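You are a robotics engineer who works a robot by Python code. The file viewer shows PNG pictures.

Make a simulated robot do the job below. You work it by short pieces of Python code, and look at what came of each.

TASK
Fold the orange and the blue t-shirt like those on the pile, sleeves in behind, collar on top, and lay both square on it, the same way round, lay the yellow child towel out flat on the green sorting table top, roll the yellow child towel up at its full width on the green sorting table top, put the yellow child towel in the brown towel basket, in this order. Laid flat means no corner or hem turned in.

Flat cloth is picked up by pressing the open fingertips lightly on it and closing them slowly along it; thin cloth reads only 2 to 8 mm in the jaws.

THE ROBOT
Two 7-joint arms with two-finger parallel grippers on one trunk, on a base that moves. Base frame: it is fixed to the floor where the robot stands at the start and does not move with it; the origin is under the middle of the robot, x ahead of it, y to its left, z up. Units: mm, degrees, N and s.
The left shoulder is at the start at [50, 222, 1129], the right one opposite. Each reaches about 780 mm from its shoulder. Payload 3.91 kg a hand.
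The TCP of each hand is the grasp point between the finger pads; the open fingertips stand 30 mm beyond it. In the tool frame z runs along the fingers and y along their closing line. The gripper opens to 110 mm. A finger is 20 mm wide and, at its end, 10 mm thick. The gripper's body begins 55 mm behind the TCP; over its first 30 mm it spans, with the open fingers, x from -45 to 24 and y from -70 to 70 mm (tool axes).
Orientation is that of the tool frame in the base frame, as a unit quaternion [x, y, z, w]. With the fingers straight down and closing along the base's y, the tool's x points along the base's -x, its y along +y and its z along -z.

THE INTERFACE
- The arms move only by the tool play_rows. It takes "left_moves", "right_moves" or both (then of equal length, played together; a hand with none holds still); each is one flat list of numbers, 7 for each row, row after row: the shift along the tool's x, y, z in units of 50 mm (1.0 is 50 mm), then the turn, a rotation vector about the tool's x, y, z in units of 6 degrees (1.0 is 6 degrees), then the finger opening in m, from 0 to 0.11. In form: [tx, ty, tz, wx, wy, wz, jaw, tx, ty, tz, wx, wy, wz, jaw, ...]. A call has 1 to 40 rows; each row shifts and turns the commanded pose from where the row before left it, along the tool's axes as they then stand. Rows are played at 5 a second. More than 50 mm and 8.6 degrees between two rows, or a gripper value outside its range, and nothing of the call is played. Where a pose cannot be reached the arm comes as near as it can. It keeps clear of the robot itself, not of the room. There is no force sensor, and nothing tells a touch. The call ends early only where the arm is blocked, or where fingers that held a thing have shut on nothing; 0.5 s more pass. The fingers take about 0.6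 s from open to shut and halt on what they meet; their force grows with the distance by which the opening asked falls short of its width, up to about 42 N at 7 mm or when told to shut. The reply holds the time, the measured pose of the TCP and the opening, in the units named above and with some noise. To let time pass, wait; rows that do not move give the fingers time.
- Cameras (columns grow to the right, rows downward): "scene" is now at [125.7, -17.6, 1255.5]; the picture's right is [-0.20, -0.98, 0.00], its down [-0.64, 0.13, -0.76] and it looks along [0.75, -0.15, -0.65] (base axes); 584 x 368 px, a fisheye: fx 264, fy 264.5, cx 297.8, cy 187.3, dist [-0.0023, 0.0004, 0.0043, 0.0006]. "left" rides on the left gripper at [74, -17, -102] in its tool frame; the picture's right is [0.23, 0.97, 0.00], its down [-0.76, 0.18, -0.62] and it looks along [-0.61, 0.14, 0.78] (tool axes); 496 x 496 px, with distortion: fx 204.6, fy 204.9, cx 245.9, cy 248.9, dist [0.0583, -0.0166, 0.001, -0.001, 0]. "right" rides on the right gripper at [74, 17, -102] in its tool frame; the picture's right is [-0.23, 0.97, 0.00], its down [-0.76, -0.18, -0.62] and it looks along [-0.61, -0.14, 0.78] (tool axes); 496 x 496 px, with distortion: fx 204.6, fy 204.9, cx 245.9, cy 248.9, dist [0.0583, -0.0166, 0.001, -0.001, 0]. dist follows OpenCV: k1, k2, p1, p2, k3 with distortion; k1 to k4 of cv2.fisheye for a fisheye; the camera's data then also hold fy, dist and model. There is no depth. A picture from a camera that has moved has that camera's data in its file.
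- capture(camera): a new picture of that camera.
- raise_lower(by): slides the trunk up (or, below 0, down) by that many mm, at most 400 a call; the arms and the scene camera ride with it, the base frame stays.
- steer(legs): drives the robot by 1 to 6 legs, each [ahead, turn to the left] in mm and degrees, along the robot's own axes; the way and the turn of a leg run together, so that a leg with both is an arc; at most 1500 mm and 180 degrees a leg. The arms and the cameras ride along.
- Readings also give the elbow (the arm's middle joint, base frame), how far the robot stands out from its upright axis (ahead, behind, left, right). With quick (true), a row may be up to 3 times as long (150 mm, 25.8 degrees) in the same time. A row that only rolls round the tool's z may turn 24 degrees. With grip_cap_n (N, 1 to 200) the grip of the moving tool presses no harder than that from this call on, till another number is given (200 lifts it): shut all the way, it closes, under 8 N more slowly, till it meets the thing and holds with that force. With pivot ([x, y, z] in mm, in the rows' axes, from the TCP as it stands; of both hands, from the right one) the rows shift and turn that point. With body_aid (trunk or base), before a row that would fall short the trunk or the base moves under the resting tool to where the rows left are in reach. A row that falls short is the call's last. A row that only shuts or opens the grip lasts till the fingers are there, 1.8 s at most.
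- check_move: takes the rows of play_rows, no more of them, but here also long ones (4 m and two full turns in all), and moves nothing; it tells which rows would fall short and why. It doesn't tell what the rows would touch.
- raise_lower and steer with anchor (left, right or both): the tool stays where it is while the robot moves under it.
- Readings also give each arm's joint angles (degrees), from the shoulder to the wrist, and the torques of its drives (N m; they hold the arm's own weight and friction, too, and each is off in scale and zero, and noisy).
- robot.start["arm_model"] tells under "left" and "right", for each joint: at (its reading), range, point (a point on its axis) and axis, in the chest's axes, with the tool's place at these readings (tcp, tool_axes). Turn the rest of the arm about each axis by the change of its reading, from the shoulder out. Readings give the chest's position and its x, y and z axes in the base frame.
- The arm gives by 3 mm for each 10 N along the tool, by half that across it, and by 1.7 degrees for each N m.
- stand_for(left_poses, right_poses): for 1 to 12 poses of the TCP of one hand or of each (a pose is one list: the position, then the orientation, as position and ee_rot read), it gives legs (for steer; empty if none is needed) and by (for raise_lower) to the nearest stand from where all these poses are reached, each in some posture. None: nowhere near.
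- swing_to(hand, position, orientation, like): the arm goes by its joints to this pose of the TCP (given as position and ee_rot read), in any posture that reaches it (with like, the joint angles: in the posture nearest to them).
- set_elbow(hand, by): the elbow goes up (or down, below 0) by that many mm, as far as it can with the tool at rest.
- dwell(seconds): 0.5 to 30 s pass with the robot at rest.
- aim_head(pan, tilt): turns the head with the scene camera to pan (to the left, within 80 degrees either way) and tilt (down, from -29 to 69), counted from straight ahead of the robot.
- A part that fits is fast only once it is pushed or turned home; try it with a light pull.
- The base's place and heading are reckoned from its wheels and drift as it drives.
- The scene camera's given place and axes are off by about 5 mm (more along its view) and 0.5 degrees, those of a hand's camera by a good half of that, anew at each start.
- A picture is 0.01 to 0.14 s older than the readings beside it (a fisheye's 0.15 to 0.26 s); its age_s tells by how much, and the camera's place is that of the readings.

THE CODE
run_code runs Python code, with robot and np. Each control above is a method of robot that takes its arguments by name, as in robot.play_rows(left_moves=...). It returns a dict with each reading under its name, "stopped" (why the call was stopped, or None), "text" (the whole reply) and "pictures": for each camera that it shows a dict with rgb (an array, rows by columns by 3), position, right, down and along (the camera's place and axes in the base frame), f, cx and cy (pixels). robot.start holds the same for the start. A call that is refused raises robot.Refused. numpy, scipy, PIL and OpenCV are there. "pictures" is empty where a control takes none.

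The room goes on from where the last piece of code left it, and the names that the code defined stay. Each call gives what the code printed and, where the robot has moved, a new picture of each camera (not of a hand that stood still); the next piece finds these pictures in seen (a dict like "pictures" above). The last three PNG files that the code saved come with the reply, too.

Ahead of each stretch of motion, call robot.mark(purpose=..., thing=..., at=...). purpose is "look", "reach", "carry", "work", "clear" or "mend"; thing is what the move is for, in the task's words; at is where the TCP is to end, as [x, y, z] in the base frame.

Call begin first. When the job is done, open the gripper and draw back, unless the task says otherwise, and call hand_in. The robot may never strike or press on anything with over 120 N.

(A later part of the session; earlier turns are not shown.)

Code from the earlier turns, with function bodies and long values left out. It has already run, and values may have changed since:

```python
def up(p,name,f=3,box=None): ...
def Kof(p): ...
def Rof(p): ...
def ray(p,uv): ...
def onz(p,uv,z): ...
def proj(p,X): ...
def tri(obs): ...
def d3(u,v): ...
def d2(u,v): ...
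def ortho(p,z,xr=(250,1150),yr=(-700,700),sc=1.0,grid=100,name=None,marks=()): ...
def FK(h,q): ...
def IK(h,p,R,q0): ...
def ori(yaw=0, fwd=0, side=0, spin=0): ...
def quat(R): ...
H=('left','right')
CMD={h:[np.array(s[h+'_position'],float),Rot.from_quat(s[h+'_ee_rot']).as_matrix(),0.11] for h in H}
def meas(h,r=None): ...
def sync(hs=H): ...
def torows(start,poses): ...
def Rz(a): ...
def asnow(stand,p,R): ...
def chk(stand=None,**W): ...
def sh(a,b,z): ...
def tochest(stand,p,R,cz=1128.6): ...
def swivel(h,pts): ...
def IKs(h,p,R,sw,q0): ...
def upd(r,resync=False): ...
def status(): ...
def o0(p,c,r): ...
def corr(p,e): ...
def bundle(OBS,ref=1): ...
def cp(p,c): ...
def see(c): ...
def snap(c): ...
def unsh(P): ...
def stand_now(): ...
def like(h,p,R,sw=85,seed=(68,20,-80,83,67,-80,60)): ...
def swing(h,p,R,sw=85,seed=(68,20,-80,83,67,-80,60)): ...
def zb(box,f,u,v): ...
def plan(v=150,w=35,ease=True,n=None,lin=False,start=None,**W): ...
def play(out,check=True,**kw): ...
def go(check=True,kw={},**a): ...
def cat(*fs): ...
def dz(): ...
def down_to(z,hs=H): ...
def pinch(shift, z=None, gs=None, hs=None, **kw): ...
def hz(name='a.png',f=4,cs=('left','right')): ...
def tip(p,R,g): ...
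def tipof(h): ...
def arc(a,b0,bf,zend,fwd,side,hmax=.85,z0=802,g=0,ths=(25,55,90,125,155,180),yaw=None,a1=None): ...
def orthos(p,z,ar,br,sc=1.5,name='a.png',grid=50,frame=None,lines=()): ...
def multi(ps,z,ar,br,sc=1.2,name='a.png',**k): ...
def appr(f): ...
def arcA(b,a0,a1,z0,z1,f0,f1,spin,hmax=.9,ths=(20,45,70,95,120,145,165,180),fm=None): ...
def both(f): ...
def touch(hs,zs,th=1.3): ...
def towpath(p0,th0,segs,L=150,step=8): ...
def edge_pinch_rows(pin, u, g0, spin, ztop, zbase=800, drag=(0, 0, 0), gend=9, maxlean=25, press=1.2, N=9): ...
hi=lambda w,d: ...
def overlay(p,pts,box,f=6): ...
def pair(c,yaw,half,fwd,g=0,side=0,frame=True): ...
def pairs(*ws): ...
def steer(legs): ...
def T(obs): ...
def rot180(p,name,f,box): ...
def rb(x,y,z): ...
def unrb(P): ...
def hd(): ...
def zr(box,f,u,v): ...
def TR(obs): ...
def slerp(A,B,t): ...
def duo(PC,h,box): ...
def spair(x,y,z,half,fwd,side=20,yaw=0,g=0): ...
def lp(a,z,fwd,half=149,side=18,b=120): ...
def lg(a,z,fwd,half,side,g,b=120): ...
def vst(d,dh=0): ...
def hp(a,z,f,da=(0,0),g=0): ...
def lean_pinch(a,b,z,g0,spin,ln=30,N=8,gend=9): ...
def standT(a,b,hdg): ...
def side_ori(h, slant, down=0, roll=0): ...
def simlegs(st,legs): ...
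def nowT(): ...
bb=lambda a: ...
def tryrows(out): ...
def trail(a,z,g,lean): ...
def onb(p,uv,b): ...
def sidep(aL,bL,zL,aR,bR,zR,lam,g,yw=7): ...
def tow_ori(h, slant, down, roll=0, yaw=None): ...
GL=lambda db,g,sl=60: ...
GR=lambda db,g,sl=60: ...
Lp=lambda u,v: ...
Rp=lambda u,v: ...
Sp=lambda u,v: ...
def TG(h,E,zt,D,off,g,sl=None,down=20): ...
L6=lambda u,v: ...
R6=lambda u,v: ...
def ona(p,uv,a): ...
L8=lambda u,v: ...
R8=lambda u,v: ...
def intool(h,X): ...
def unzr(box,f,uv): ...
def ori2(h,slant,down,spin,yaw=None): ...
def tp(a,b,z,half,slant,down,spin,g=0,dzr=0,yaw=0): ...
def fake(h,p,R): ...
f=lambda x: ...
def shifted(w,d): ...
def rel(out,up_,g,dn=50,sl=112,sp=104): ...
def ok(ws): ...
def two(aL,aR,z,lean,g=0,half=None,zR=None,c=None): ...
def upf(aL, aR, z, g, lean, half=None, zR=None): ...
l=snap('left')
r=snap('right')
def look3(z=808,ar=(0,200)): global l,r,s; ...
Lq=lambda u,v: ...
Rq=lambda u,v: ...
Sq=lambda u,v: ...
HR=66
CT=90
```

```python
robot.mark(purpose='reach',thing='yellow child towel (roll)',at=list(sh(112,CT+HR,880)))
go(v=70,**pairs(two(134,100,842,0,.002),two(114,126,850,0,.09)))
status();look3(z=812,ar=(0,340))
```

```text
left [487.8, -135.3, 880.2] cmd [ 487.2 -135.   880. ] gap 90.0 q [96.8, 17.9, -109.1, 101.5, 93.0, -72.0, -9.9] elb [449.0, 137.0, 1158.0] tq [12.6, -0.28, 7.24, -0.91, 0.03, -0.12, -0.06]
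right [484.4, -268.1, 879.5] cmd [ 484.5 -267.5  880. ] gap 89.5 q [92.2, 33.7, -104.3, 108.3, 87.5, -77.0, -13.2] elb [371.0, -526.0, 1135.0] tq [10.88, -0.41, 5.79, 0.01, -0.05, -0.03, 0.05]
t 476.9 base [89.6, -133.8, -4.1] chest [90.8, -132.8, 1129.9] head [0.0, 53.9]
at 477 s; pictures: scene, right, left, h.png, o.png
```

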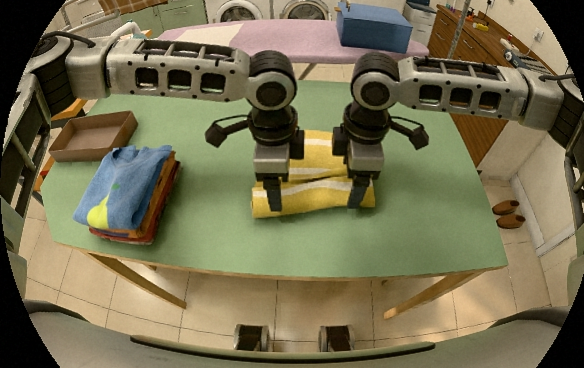

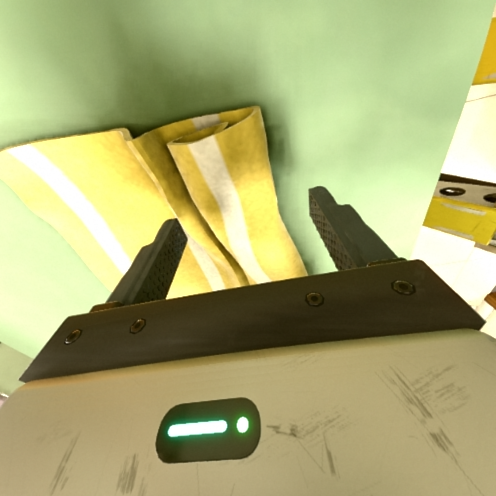

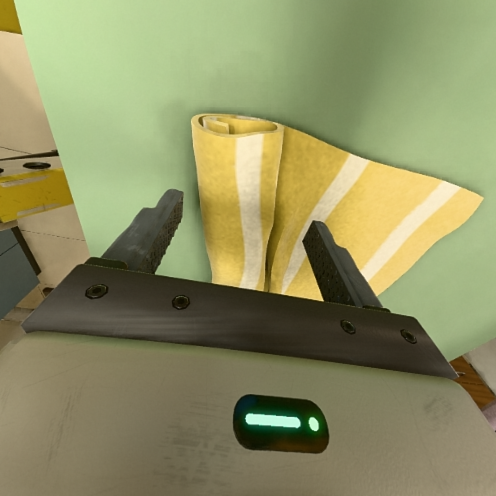

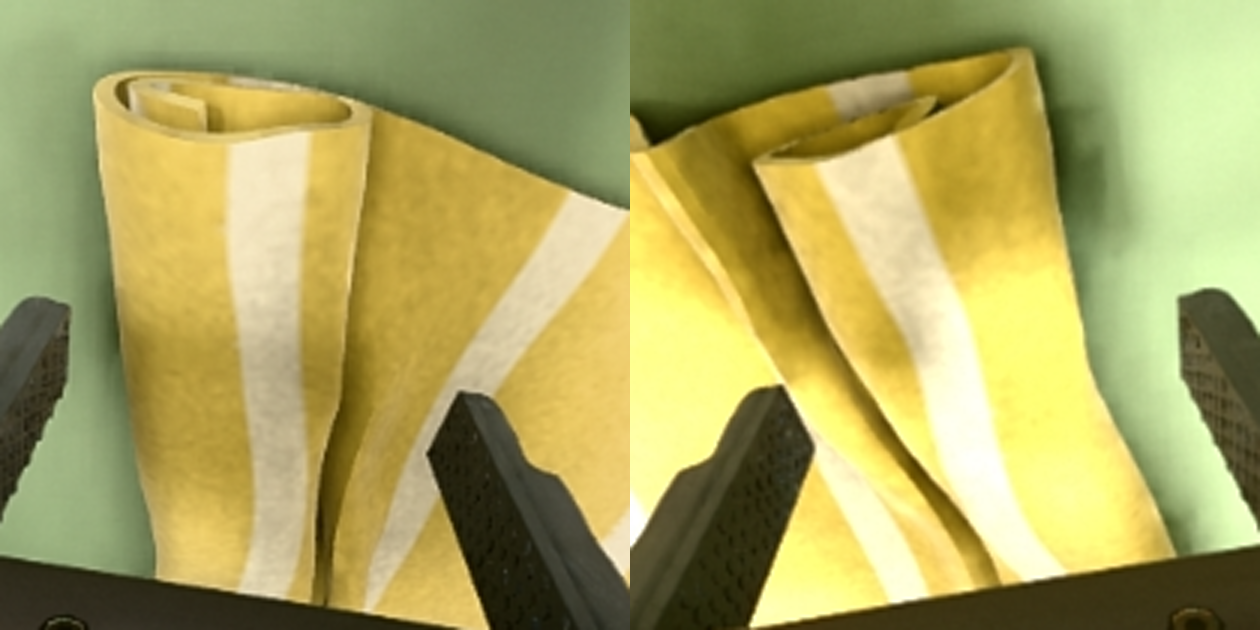

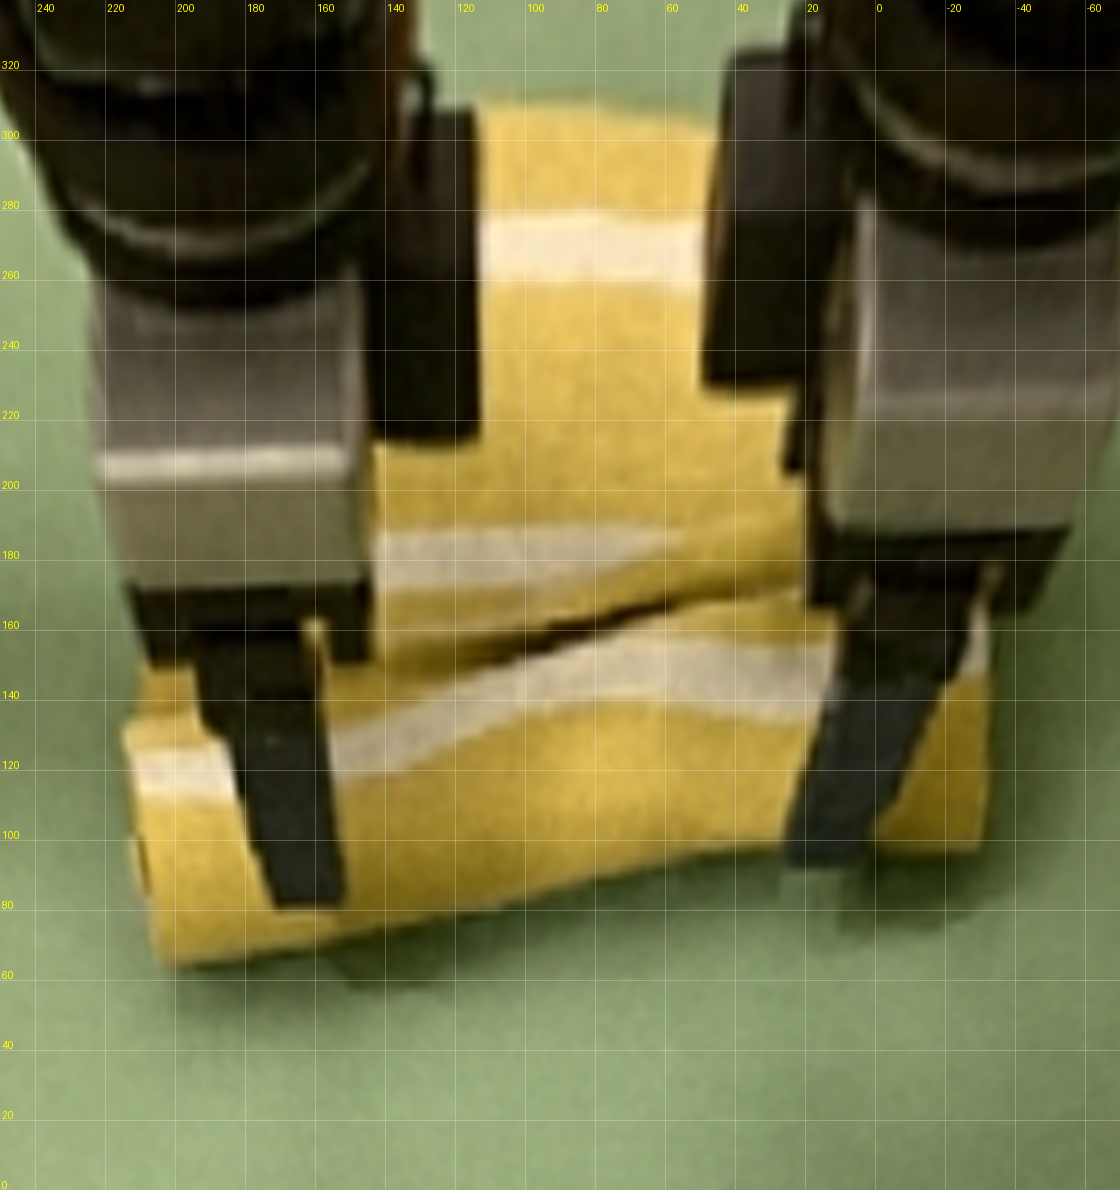

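```python
multi([l,r],814,(30,240),(-50,230),2.8,'a.png',grid=20)
```

```text
at 477 s; pictures: a.png
```

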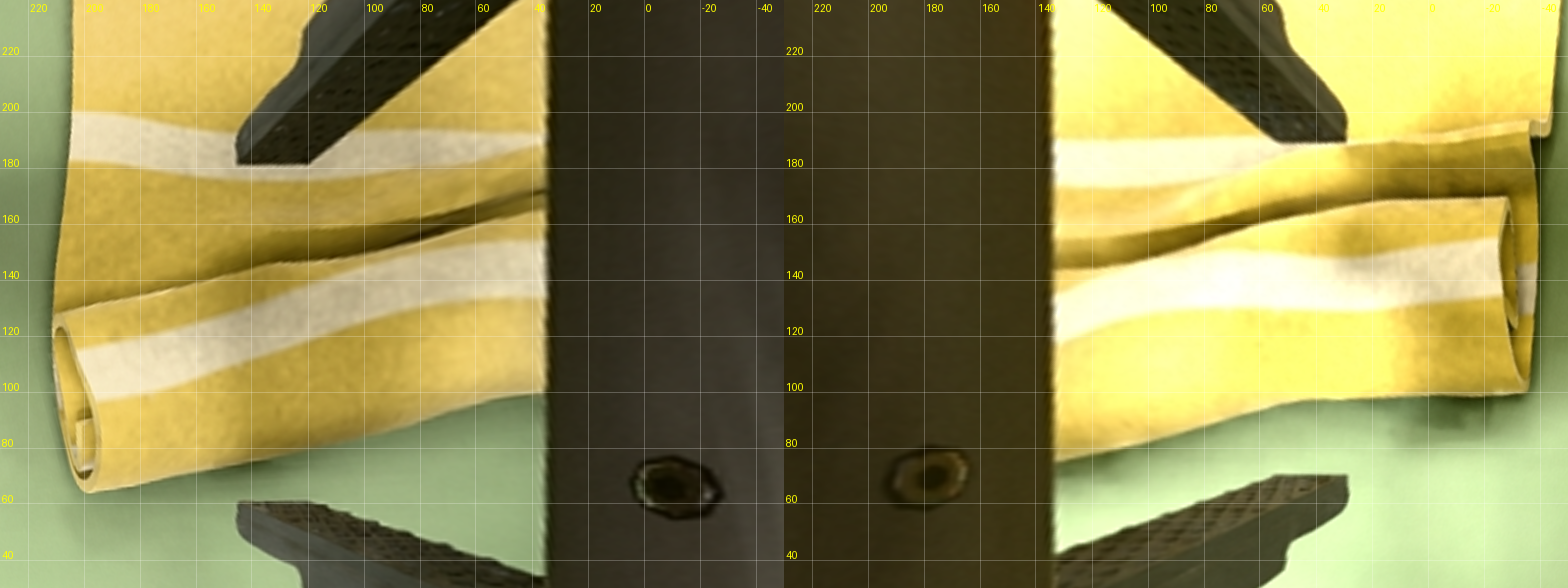

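```python
robot.mark(purpose='mend',thing='yellow child towel (square the roll, flatten the pleat)',at=list(sh(102,CT-HR,836)))
go(v=60,**pairs(two(107,130,835,0,.084),two(107,130,810,0,.084,zR=806)))
print({h:(meas(h)[0]-CMD[h][0]).round(1) for h in H})
go(v=40,right=[two(107,103,806,0,.084)[1]])
status();look3(z=812,ar=(0,340))
```

```text
{'left': array([-0.7, -0.2, -0.3]), 'right': array([-0.5,  1.3,  1.3])}
left [479.9, -134.6, 839.8] cmd [ 480.2 -134.2  840. ] gap 84.0 q [93.4, 16.7, -112.8, 101.3, 88.8, -67.9, -7.9] elb [451.1, 132.0, 1138.0] tq [12.61, 0.26, 6.95, -0.09, -0.03, -0.06, 0.01]
right [462.3, -265.8, 836.1] cmd [ 461.6 -265.   836. ] gap 83.8 q [88.0, 33.7, -107.9, 111.4, 80.7, -72.9, -8.5] elb [371.0, -526.0, 1113.0] tq [9.13, 0.31, 4.5, 1.41, 0.45, -0.25, 0.06]
t 479.9 base [89.6, -133.8, -4.1] chest [90.8, -132.8, 1128.3] head [0.0, 53.9]
at 480 s; pictures: scene, right, left, h.png, o.png
```

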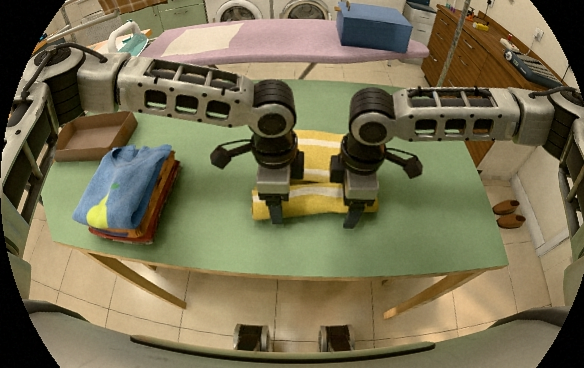

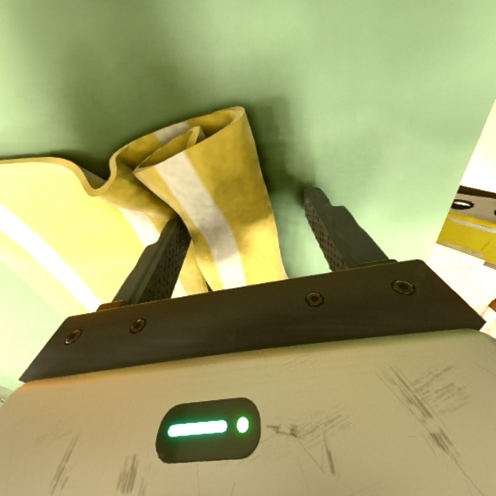

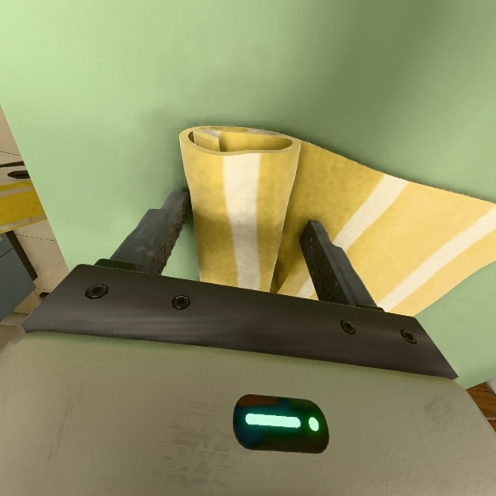

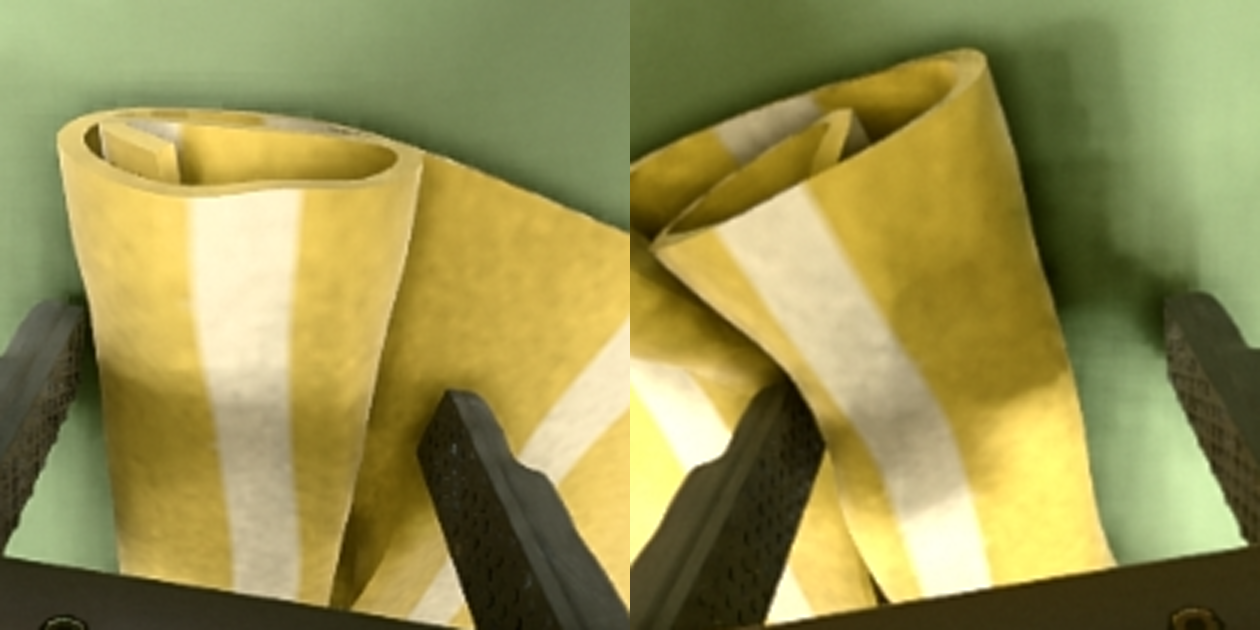

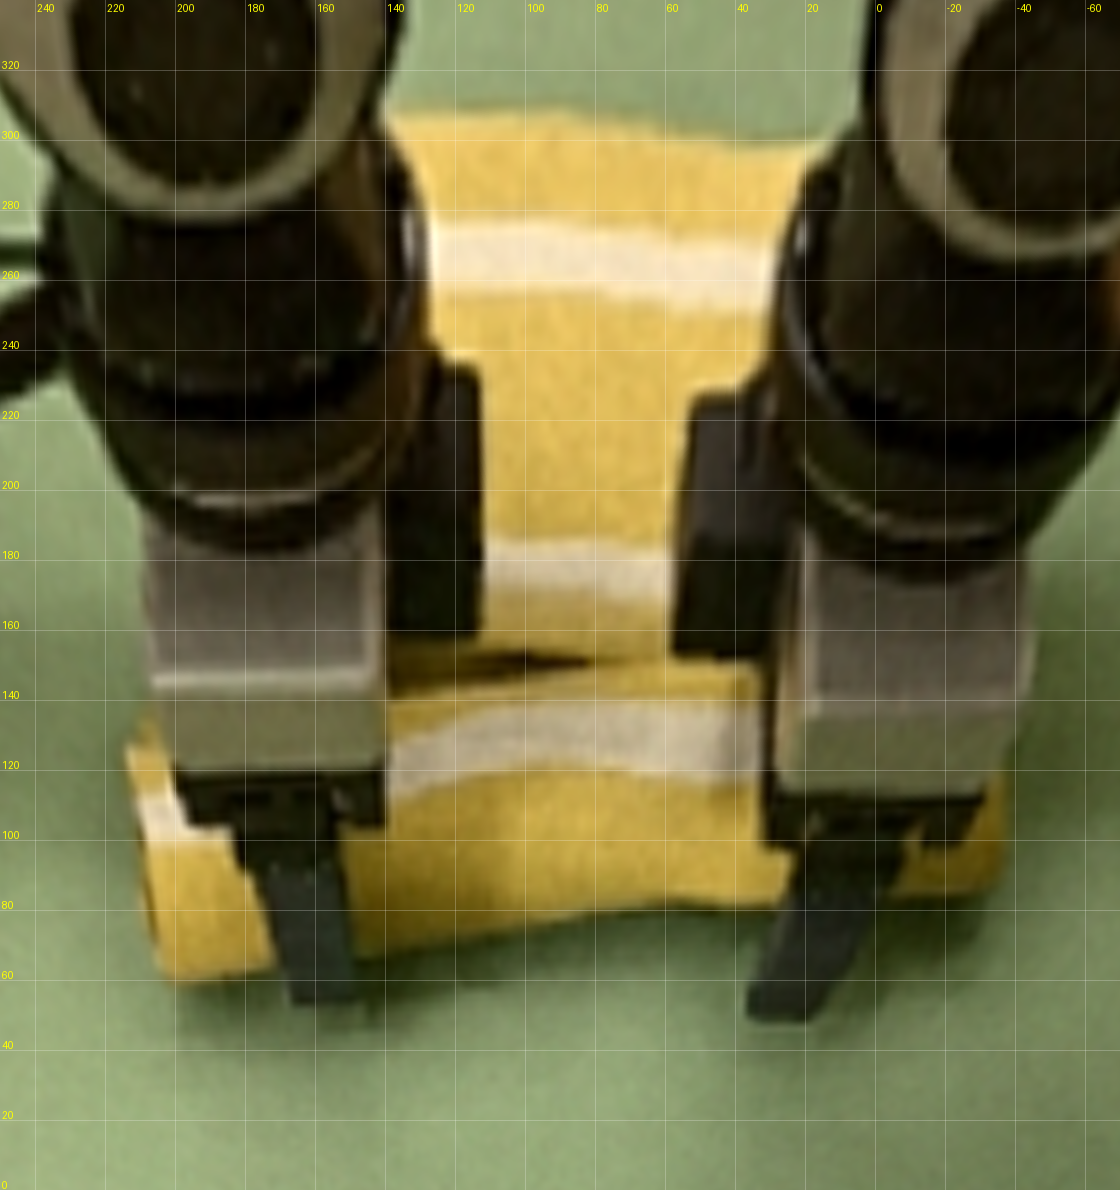

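```python
multi([l,r],808,(30,320),(-60,230),2.6,'a.png',grid=20)
up(r,'b.png',4,(0,80,340,310))
```

```text
at 480 s; pictures: a.png, b.png
```

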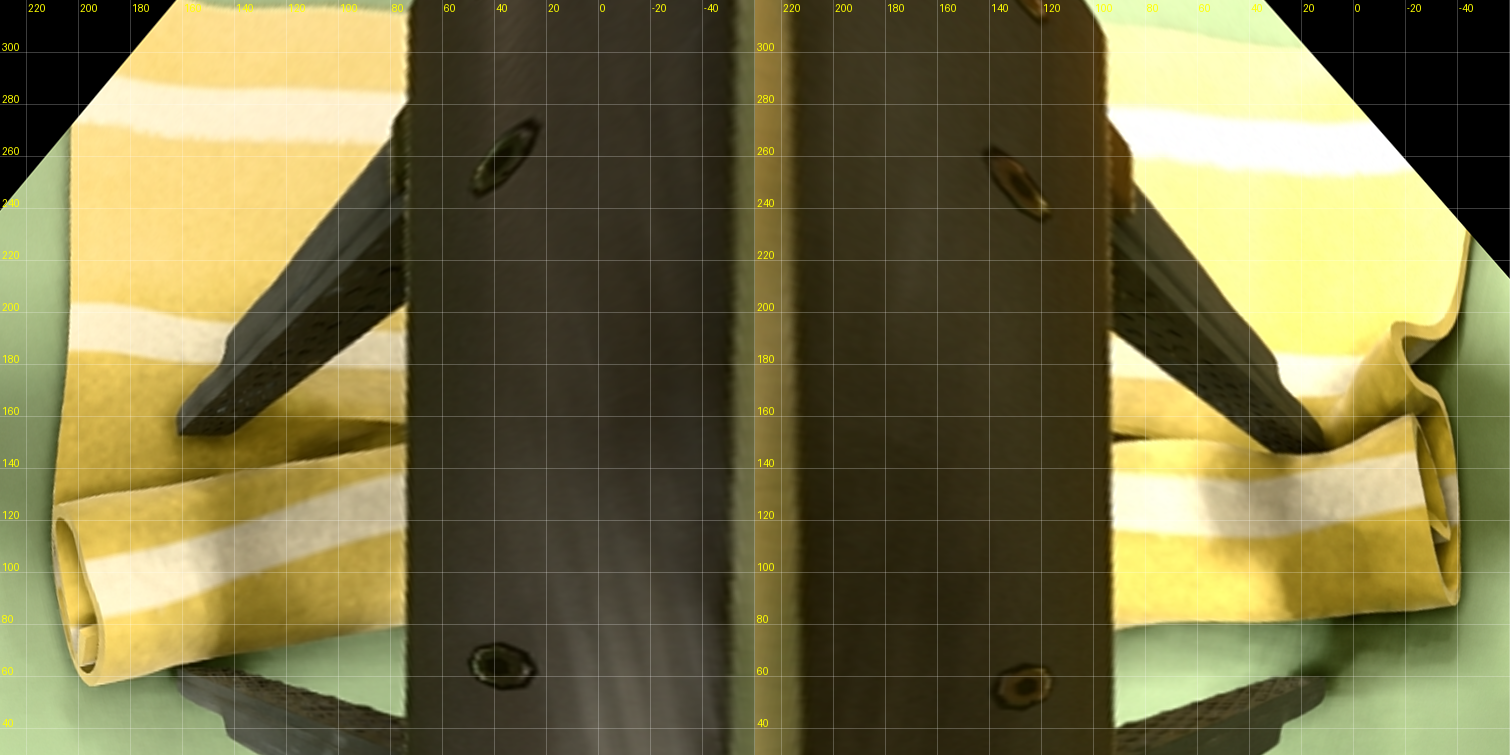

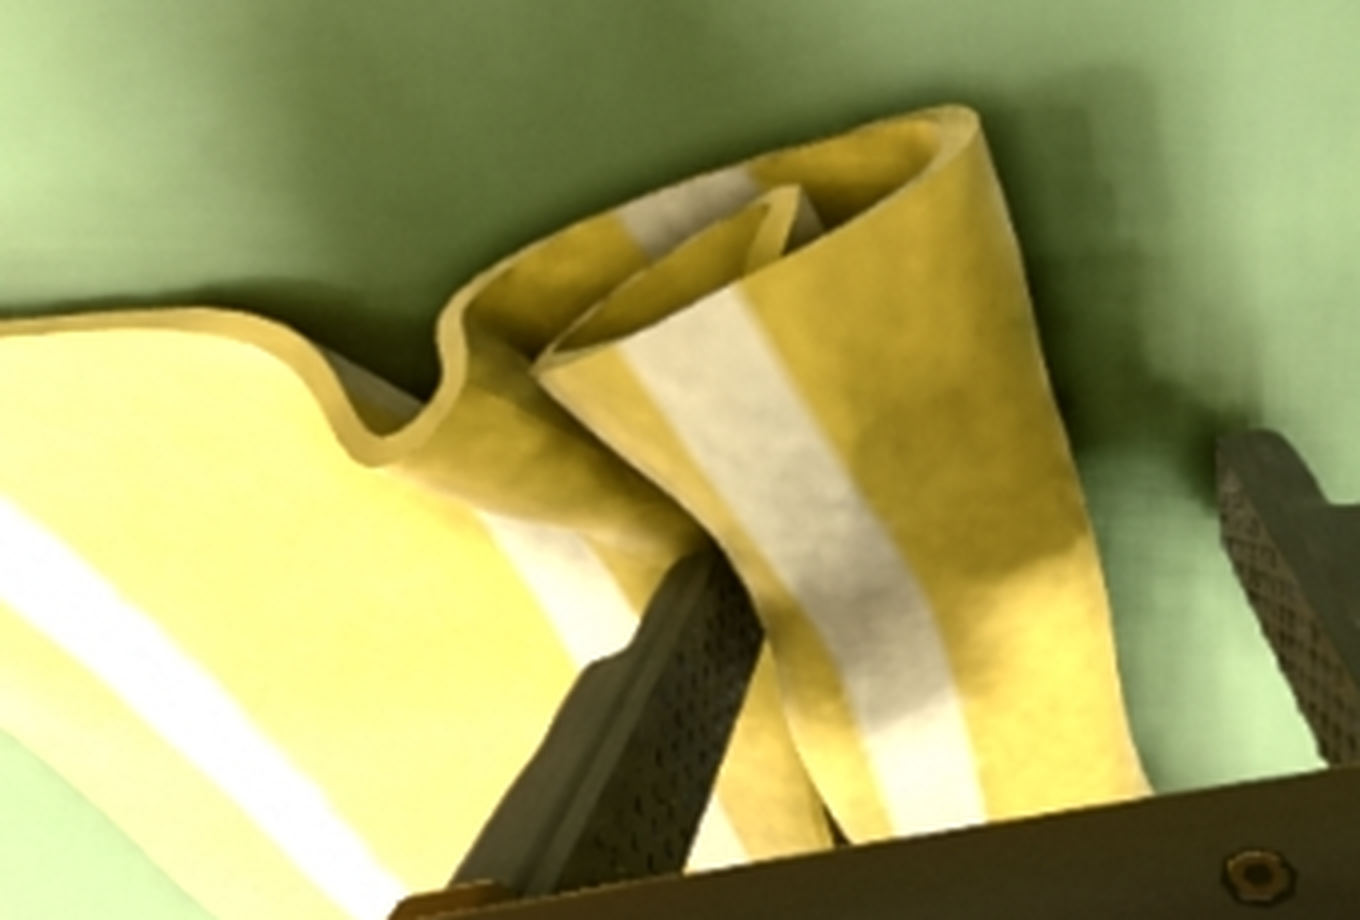

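```python
robot.mark(purpose='work',thing='yellow child towel (tighten the roll)',at=list(sh(90,CT+HR,840)))
go(v=25,**pairs(upf(64,61,810,82,0,zR=810),upf(63,64,810,50,0)))
status();look3(z=812,ar=(0,340))
```

```text
left [460.9, -132.7, 839.9] cmd [ 461.3 -132.1  840. ] gap 48.7 q [93.6, 17.3, -113.0, 105.6, 87.1, -67.9, -3.9] elb [451.0, 135.0, 1139.0] tq [12.48, 0.77, 7.05, -0.08, 0.0, -0.1, 0.0]
right [447.6, -264.2, 839.5] cmd [ 447.7 -263.4  840. ] gap 50.2 q [88.2, 34.4, -107.8, 114.4, 80.5, -73.7, -6.2] elb [369.0, -529.0, 1114.0] tq [10.56, 0.4, 5.79, 0.21, 0.04, -0.05, 0.02]
t 481.6 base [89.6, -133.8, -4.1] chest [90.8, -132.8, 1128.2] head [0.0, 53.9]
at 482 s; pictures: scene, right, left, h.png, o.png
```

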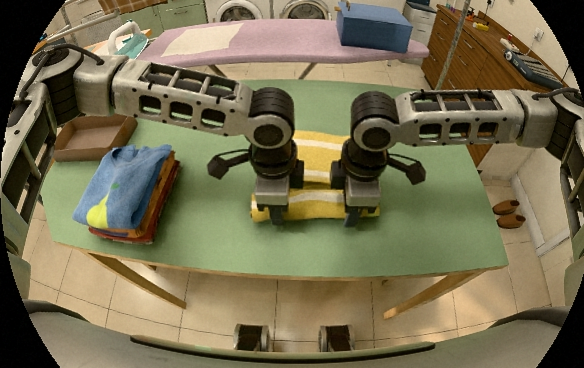

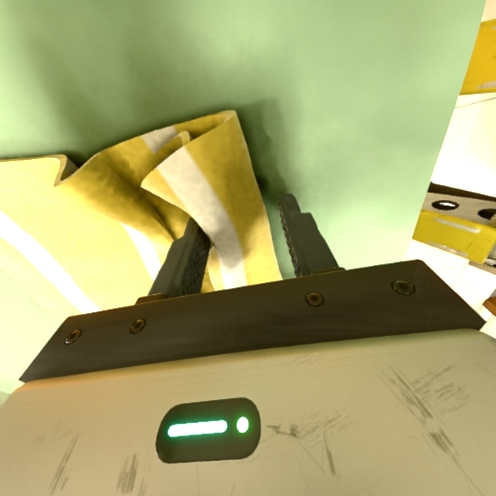

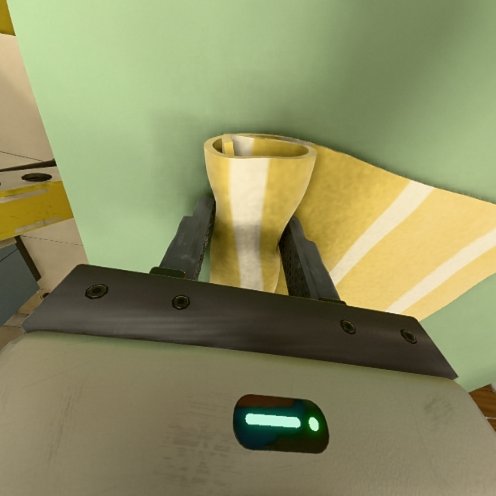

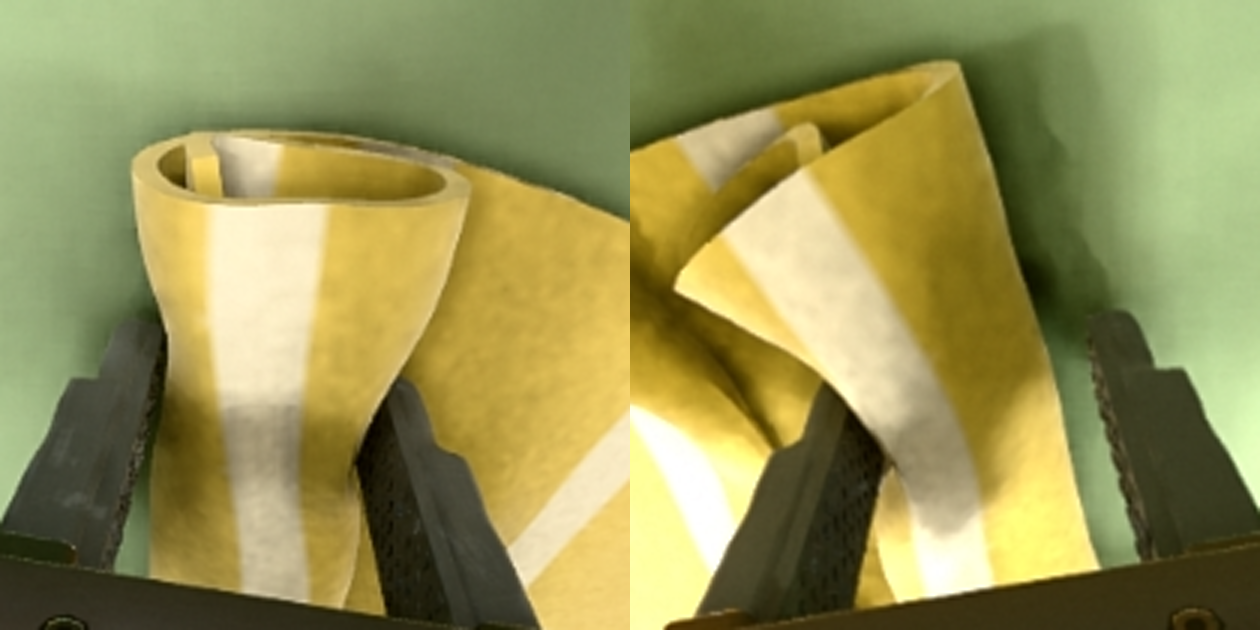

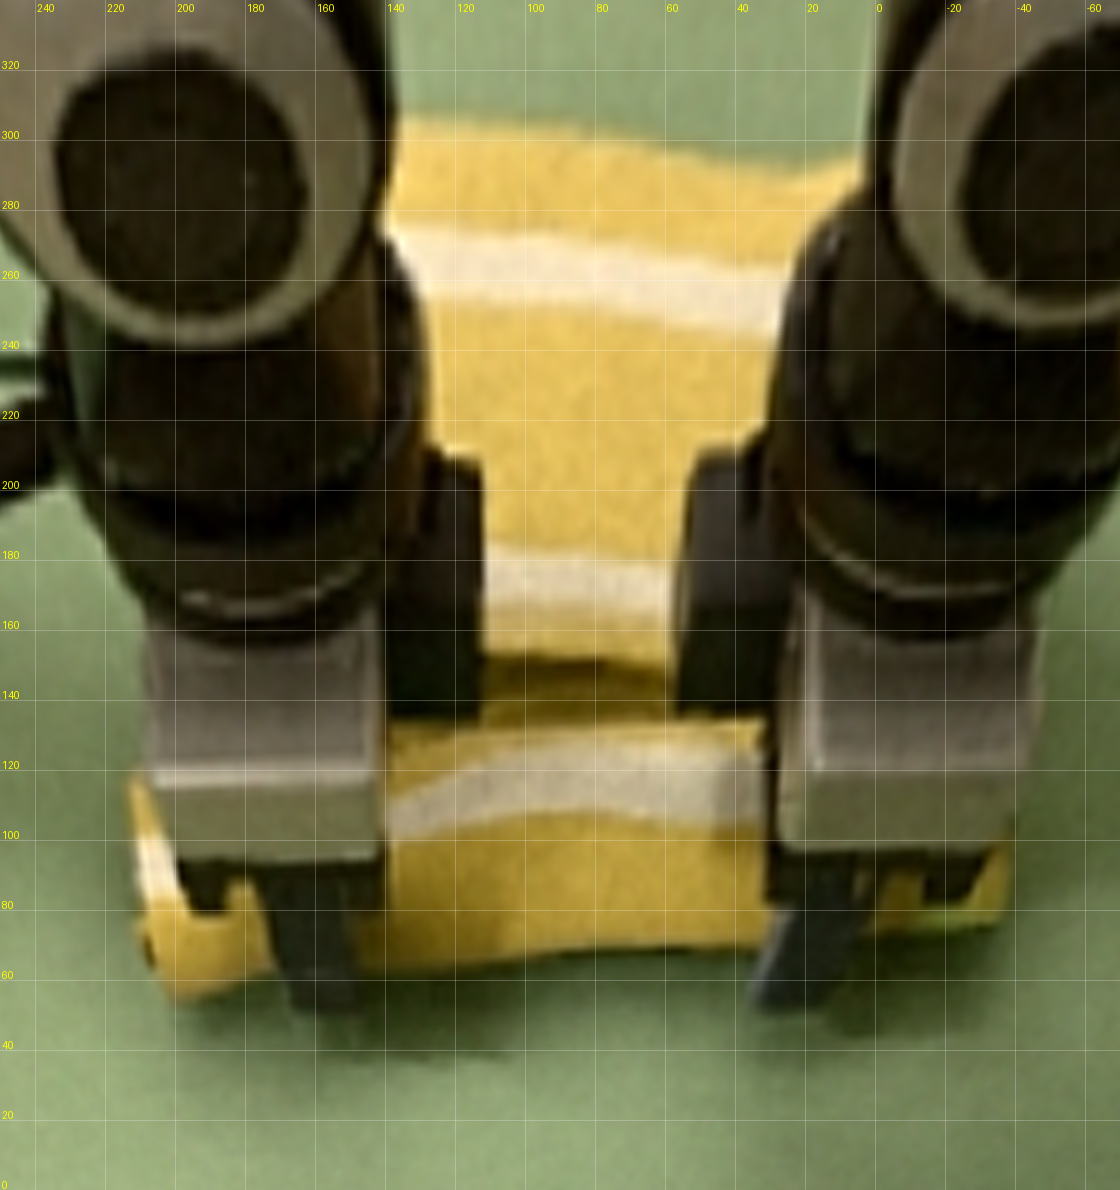

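```python
go(v=25,**pairs(upf(64,66,814,42,0),upf(66,68,817,24,0)))
status();look3(z=812,ar=(0,340))
```

```text
left [451.4, -131.6, 847.0] cmd [ 451.4 -131.   847. ] gap 22.1 q [94.5, 17.8, -112.5, 108.1, 87.1, -68.5, -1.9] elb [450.0, 137.0, 1143.0] tq [12.35, 0.78, 6.88, 0.21, -0.07, -0.11, 0.05]
right [438.9, -263.6, 846.5] cmd [ 438.8 -262.4  847. ] gap 22.1 q [88.8, 35.0, -107.4, 116.9, 80.6, -74.5, -4.6] elb [367.0, -531.0, 1117.0] tq [10.42, 0.5, 5.51, 0.56, 0.0, -0.11, 0.05]
t 482.7 base [89.6, -133.8, -4.1] chest [90.8, -132.8, 1128.2] head [0.0, 53.9]
at 483 s; pictures: scene, right, left, h.png, o.png
```

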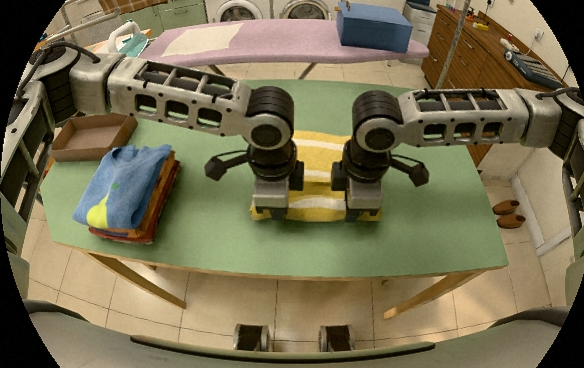

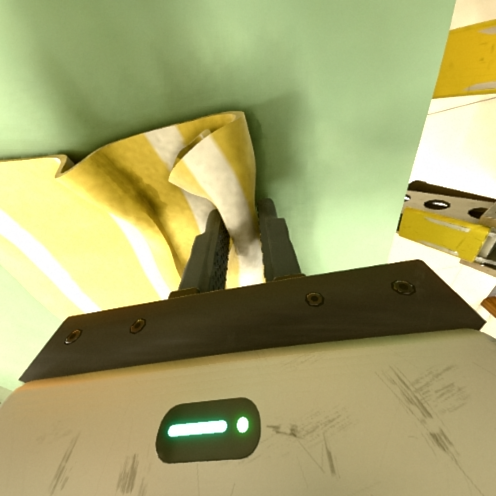

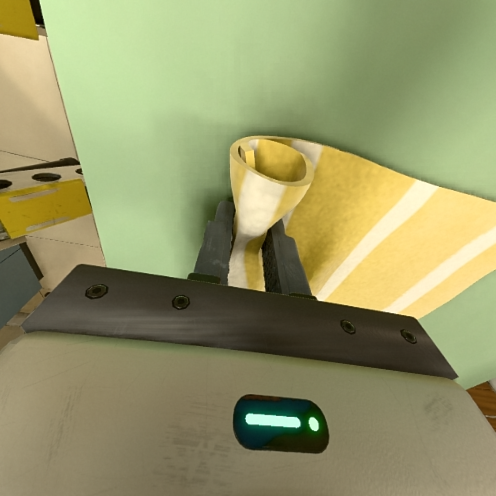

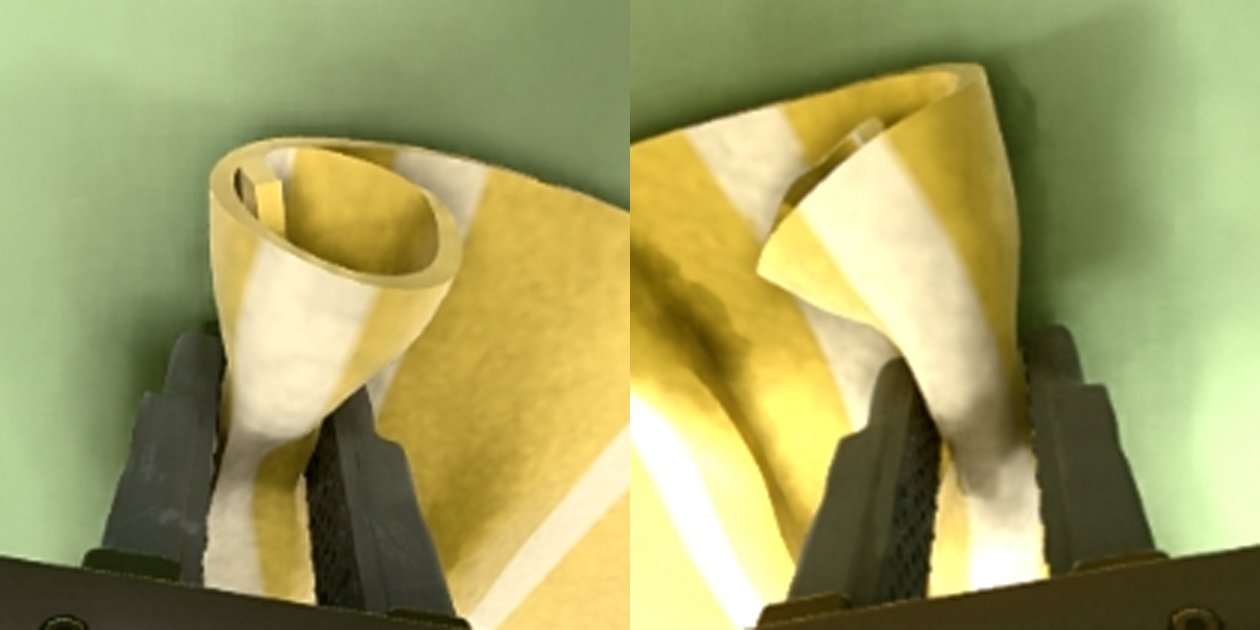

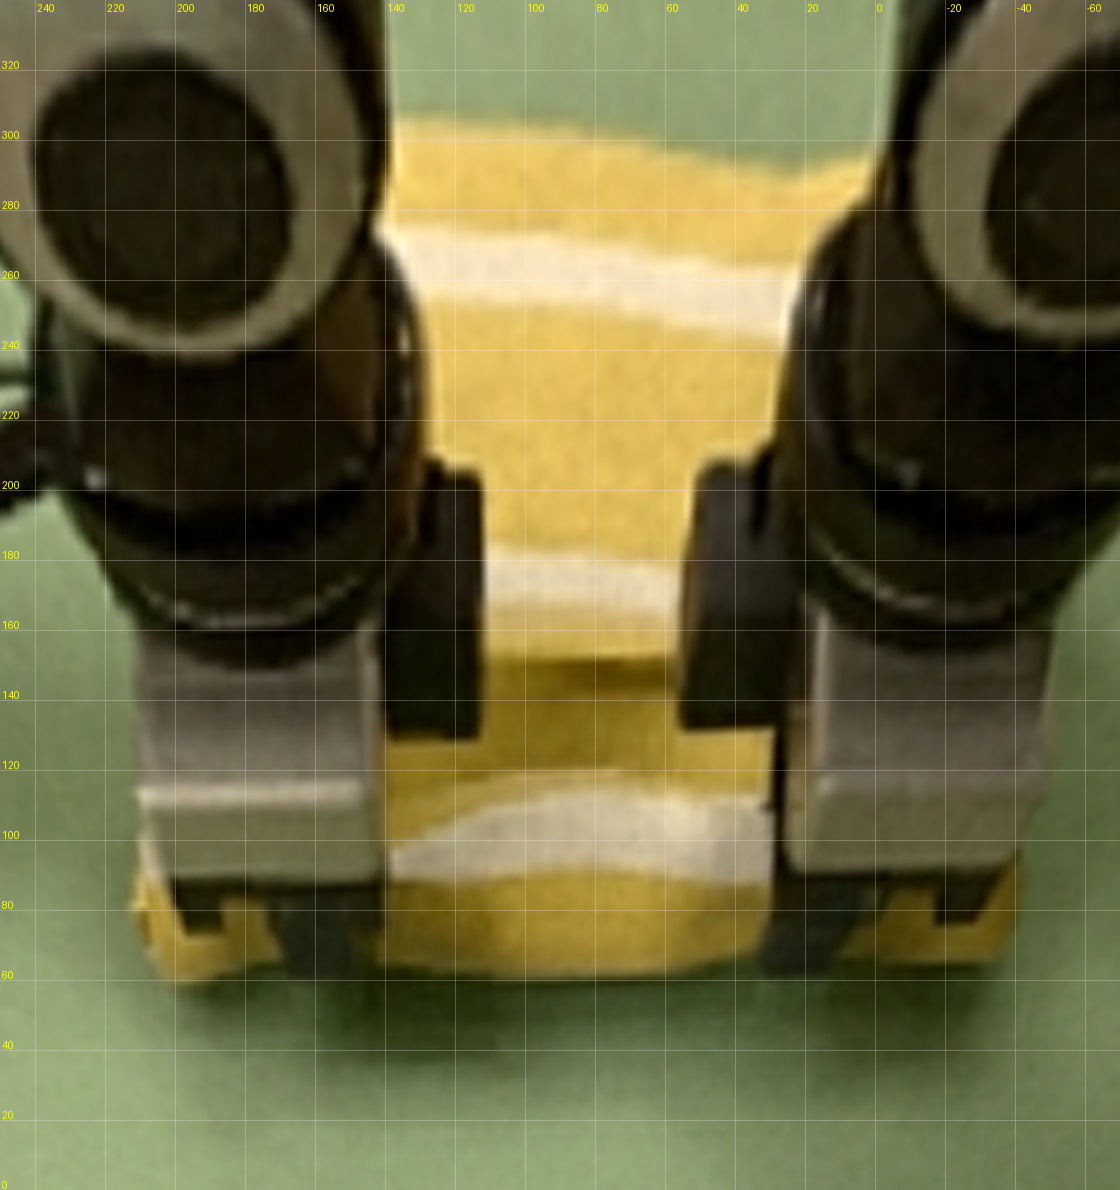

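```python
robot.mark(purpose='work',thing='yellow child towel (roll up)',at=list(sh(90,CT+HR,905)))
go(n=3,**pairs(two(76,78,817,0,.012),two(75,77,817,0,0.0)))
go(n=1,**pairs(two(75,77,817,0,0.0)))
print({h:meas(h)[2] for h in H})
go(v=70,w=35,**pairs(two(72,70,850,-20,0),two(70,66,882,-45,0)))
status();look3(z=804,ar=(0,340))
```

```text
Traceback (most recent call last):
  File "code181", line 4, in <module>
    print({h:meas(h)[2] for h in H})
             ~~~~~~~^^^
IndexError: tuple index out of range
at 484 s; pictures: scene, right, left
```

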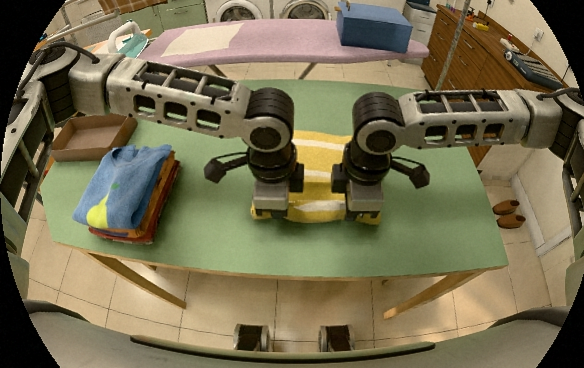

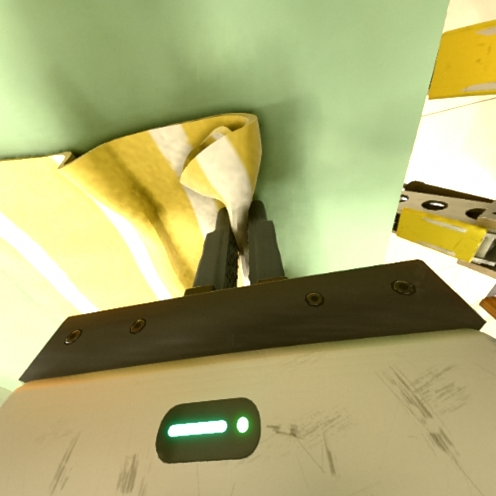

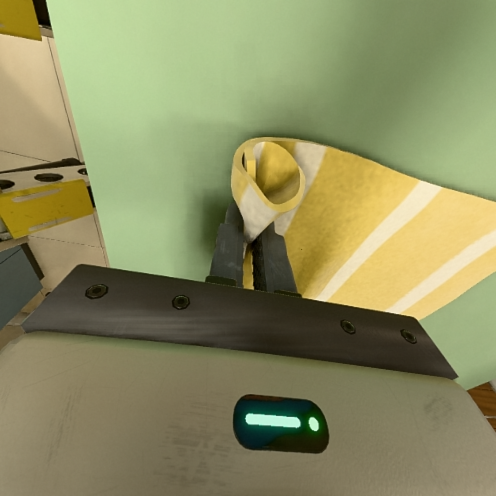

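```python
status()
go(v=70,w=35,**pairs(two(72,70,850,-20,0),two(70,66,882,-45,0)))
status();look3(z=804,ar=(0,340))
```

```text
left [448.5, -131.3, 847.0] cmd [ 448.4 -130.7  847. ] gap 8.6 q [94.5, 17.8, -112.6, 108.7, 87.0, -68.5, -1.4] elb [450.0, 137.0, 1143.0] tq [11.79, 0.29, 6.73, -0.09, -0.04, -0.1, 0.05]
right [435.8, -263.2, 846.8] cmd [ 435.8 -262.1  847. ] gap 9.1 q [88.8, 35.1, -107.4, 117.6, 80.4, -74.5, -4.1] elb [367.0, -532.0, 1117.0] tq [10.19, -0.17, 5.59, 0.46, -0.04, -0.11, 0.05]
t 484.2 base [89.6, -133.8, -4.1] chest [90.8, -132.8, 1128.2] head [0.0, 53.9]
left [465.2, -132.9, 902.8] cmd [ 464.5 -132.5  903.2] gap 8.6 q [86.5, 9.6, -102.2, 68.4, 128.8, -102.2, -33.6] elb [454.0, 94.0, 1103.0] tq [13.87, -0.3, 6.44, 0.13, 0.42, -0.61, 0.04]
right [446.2, -263.4, 902.3] cmd [ 445.9 -263.2  903.2] gap 9.1 q [85.4, 25.5, -99.9, 81.3, 125.6, -102.0, -31.6] elb [392.0, -488.0, 1100.0] tq [12.38, -0.46, 5.68, 0.27, 0.88, -0.72, -0.03]
t 486.4 base [89.6, -133.8, -4.1] chest [90.7, -132.9, 1125.1] head [0.0, 53.9]
at 486 s; pictures: scene, right, left, h.png, o.png
```

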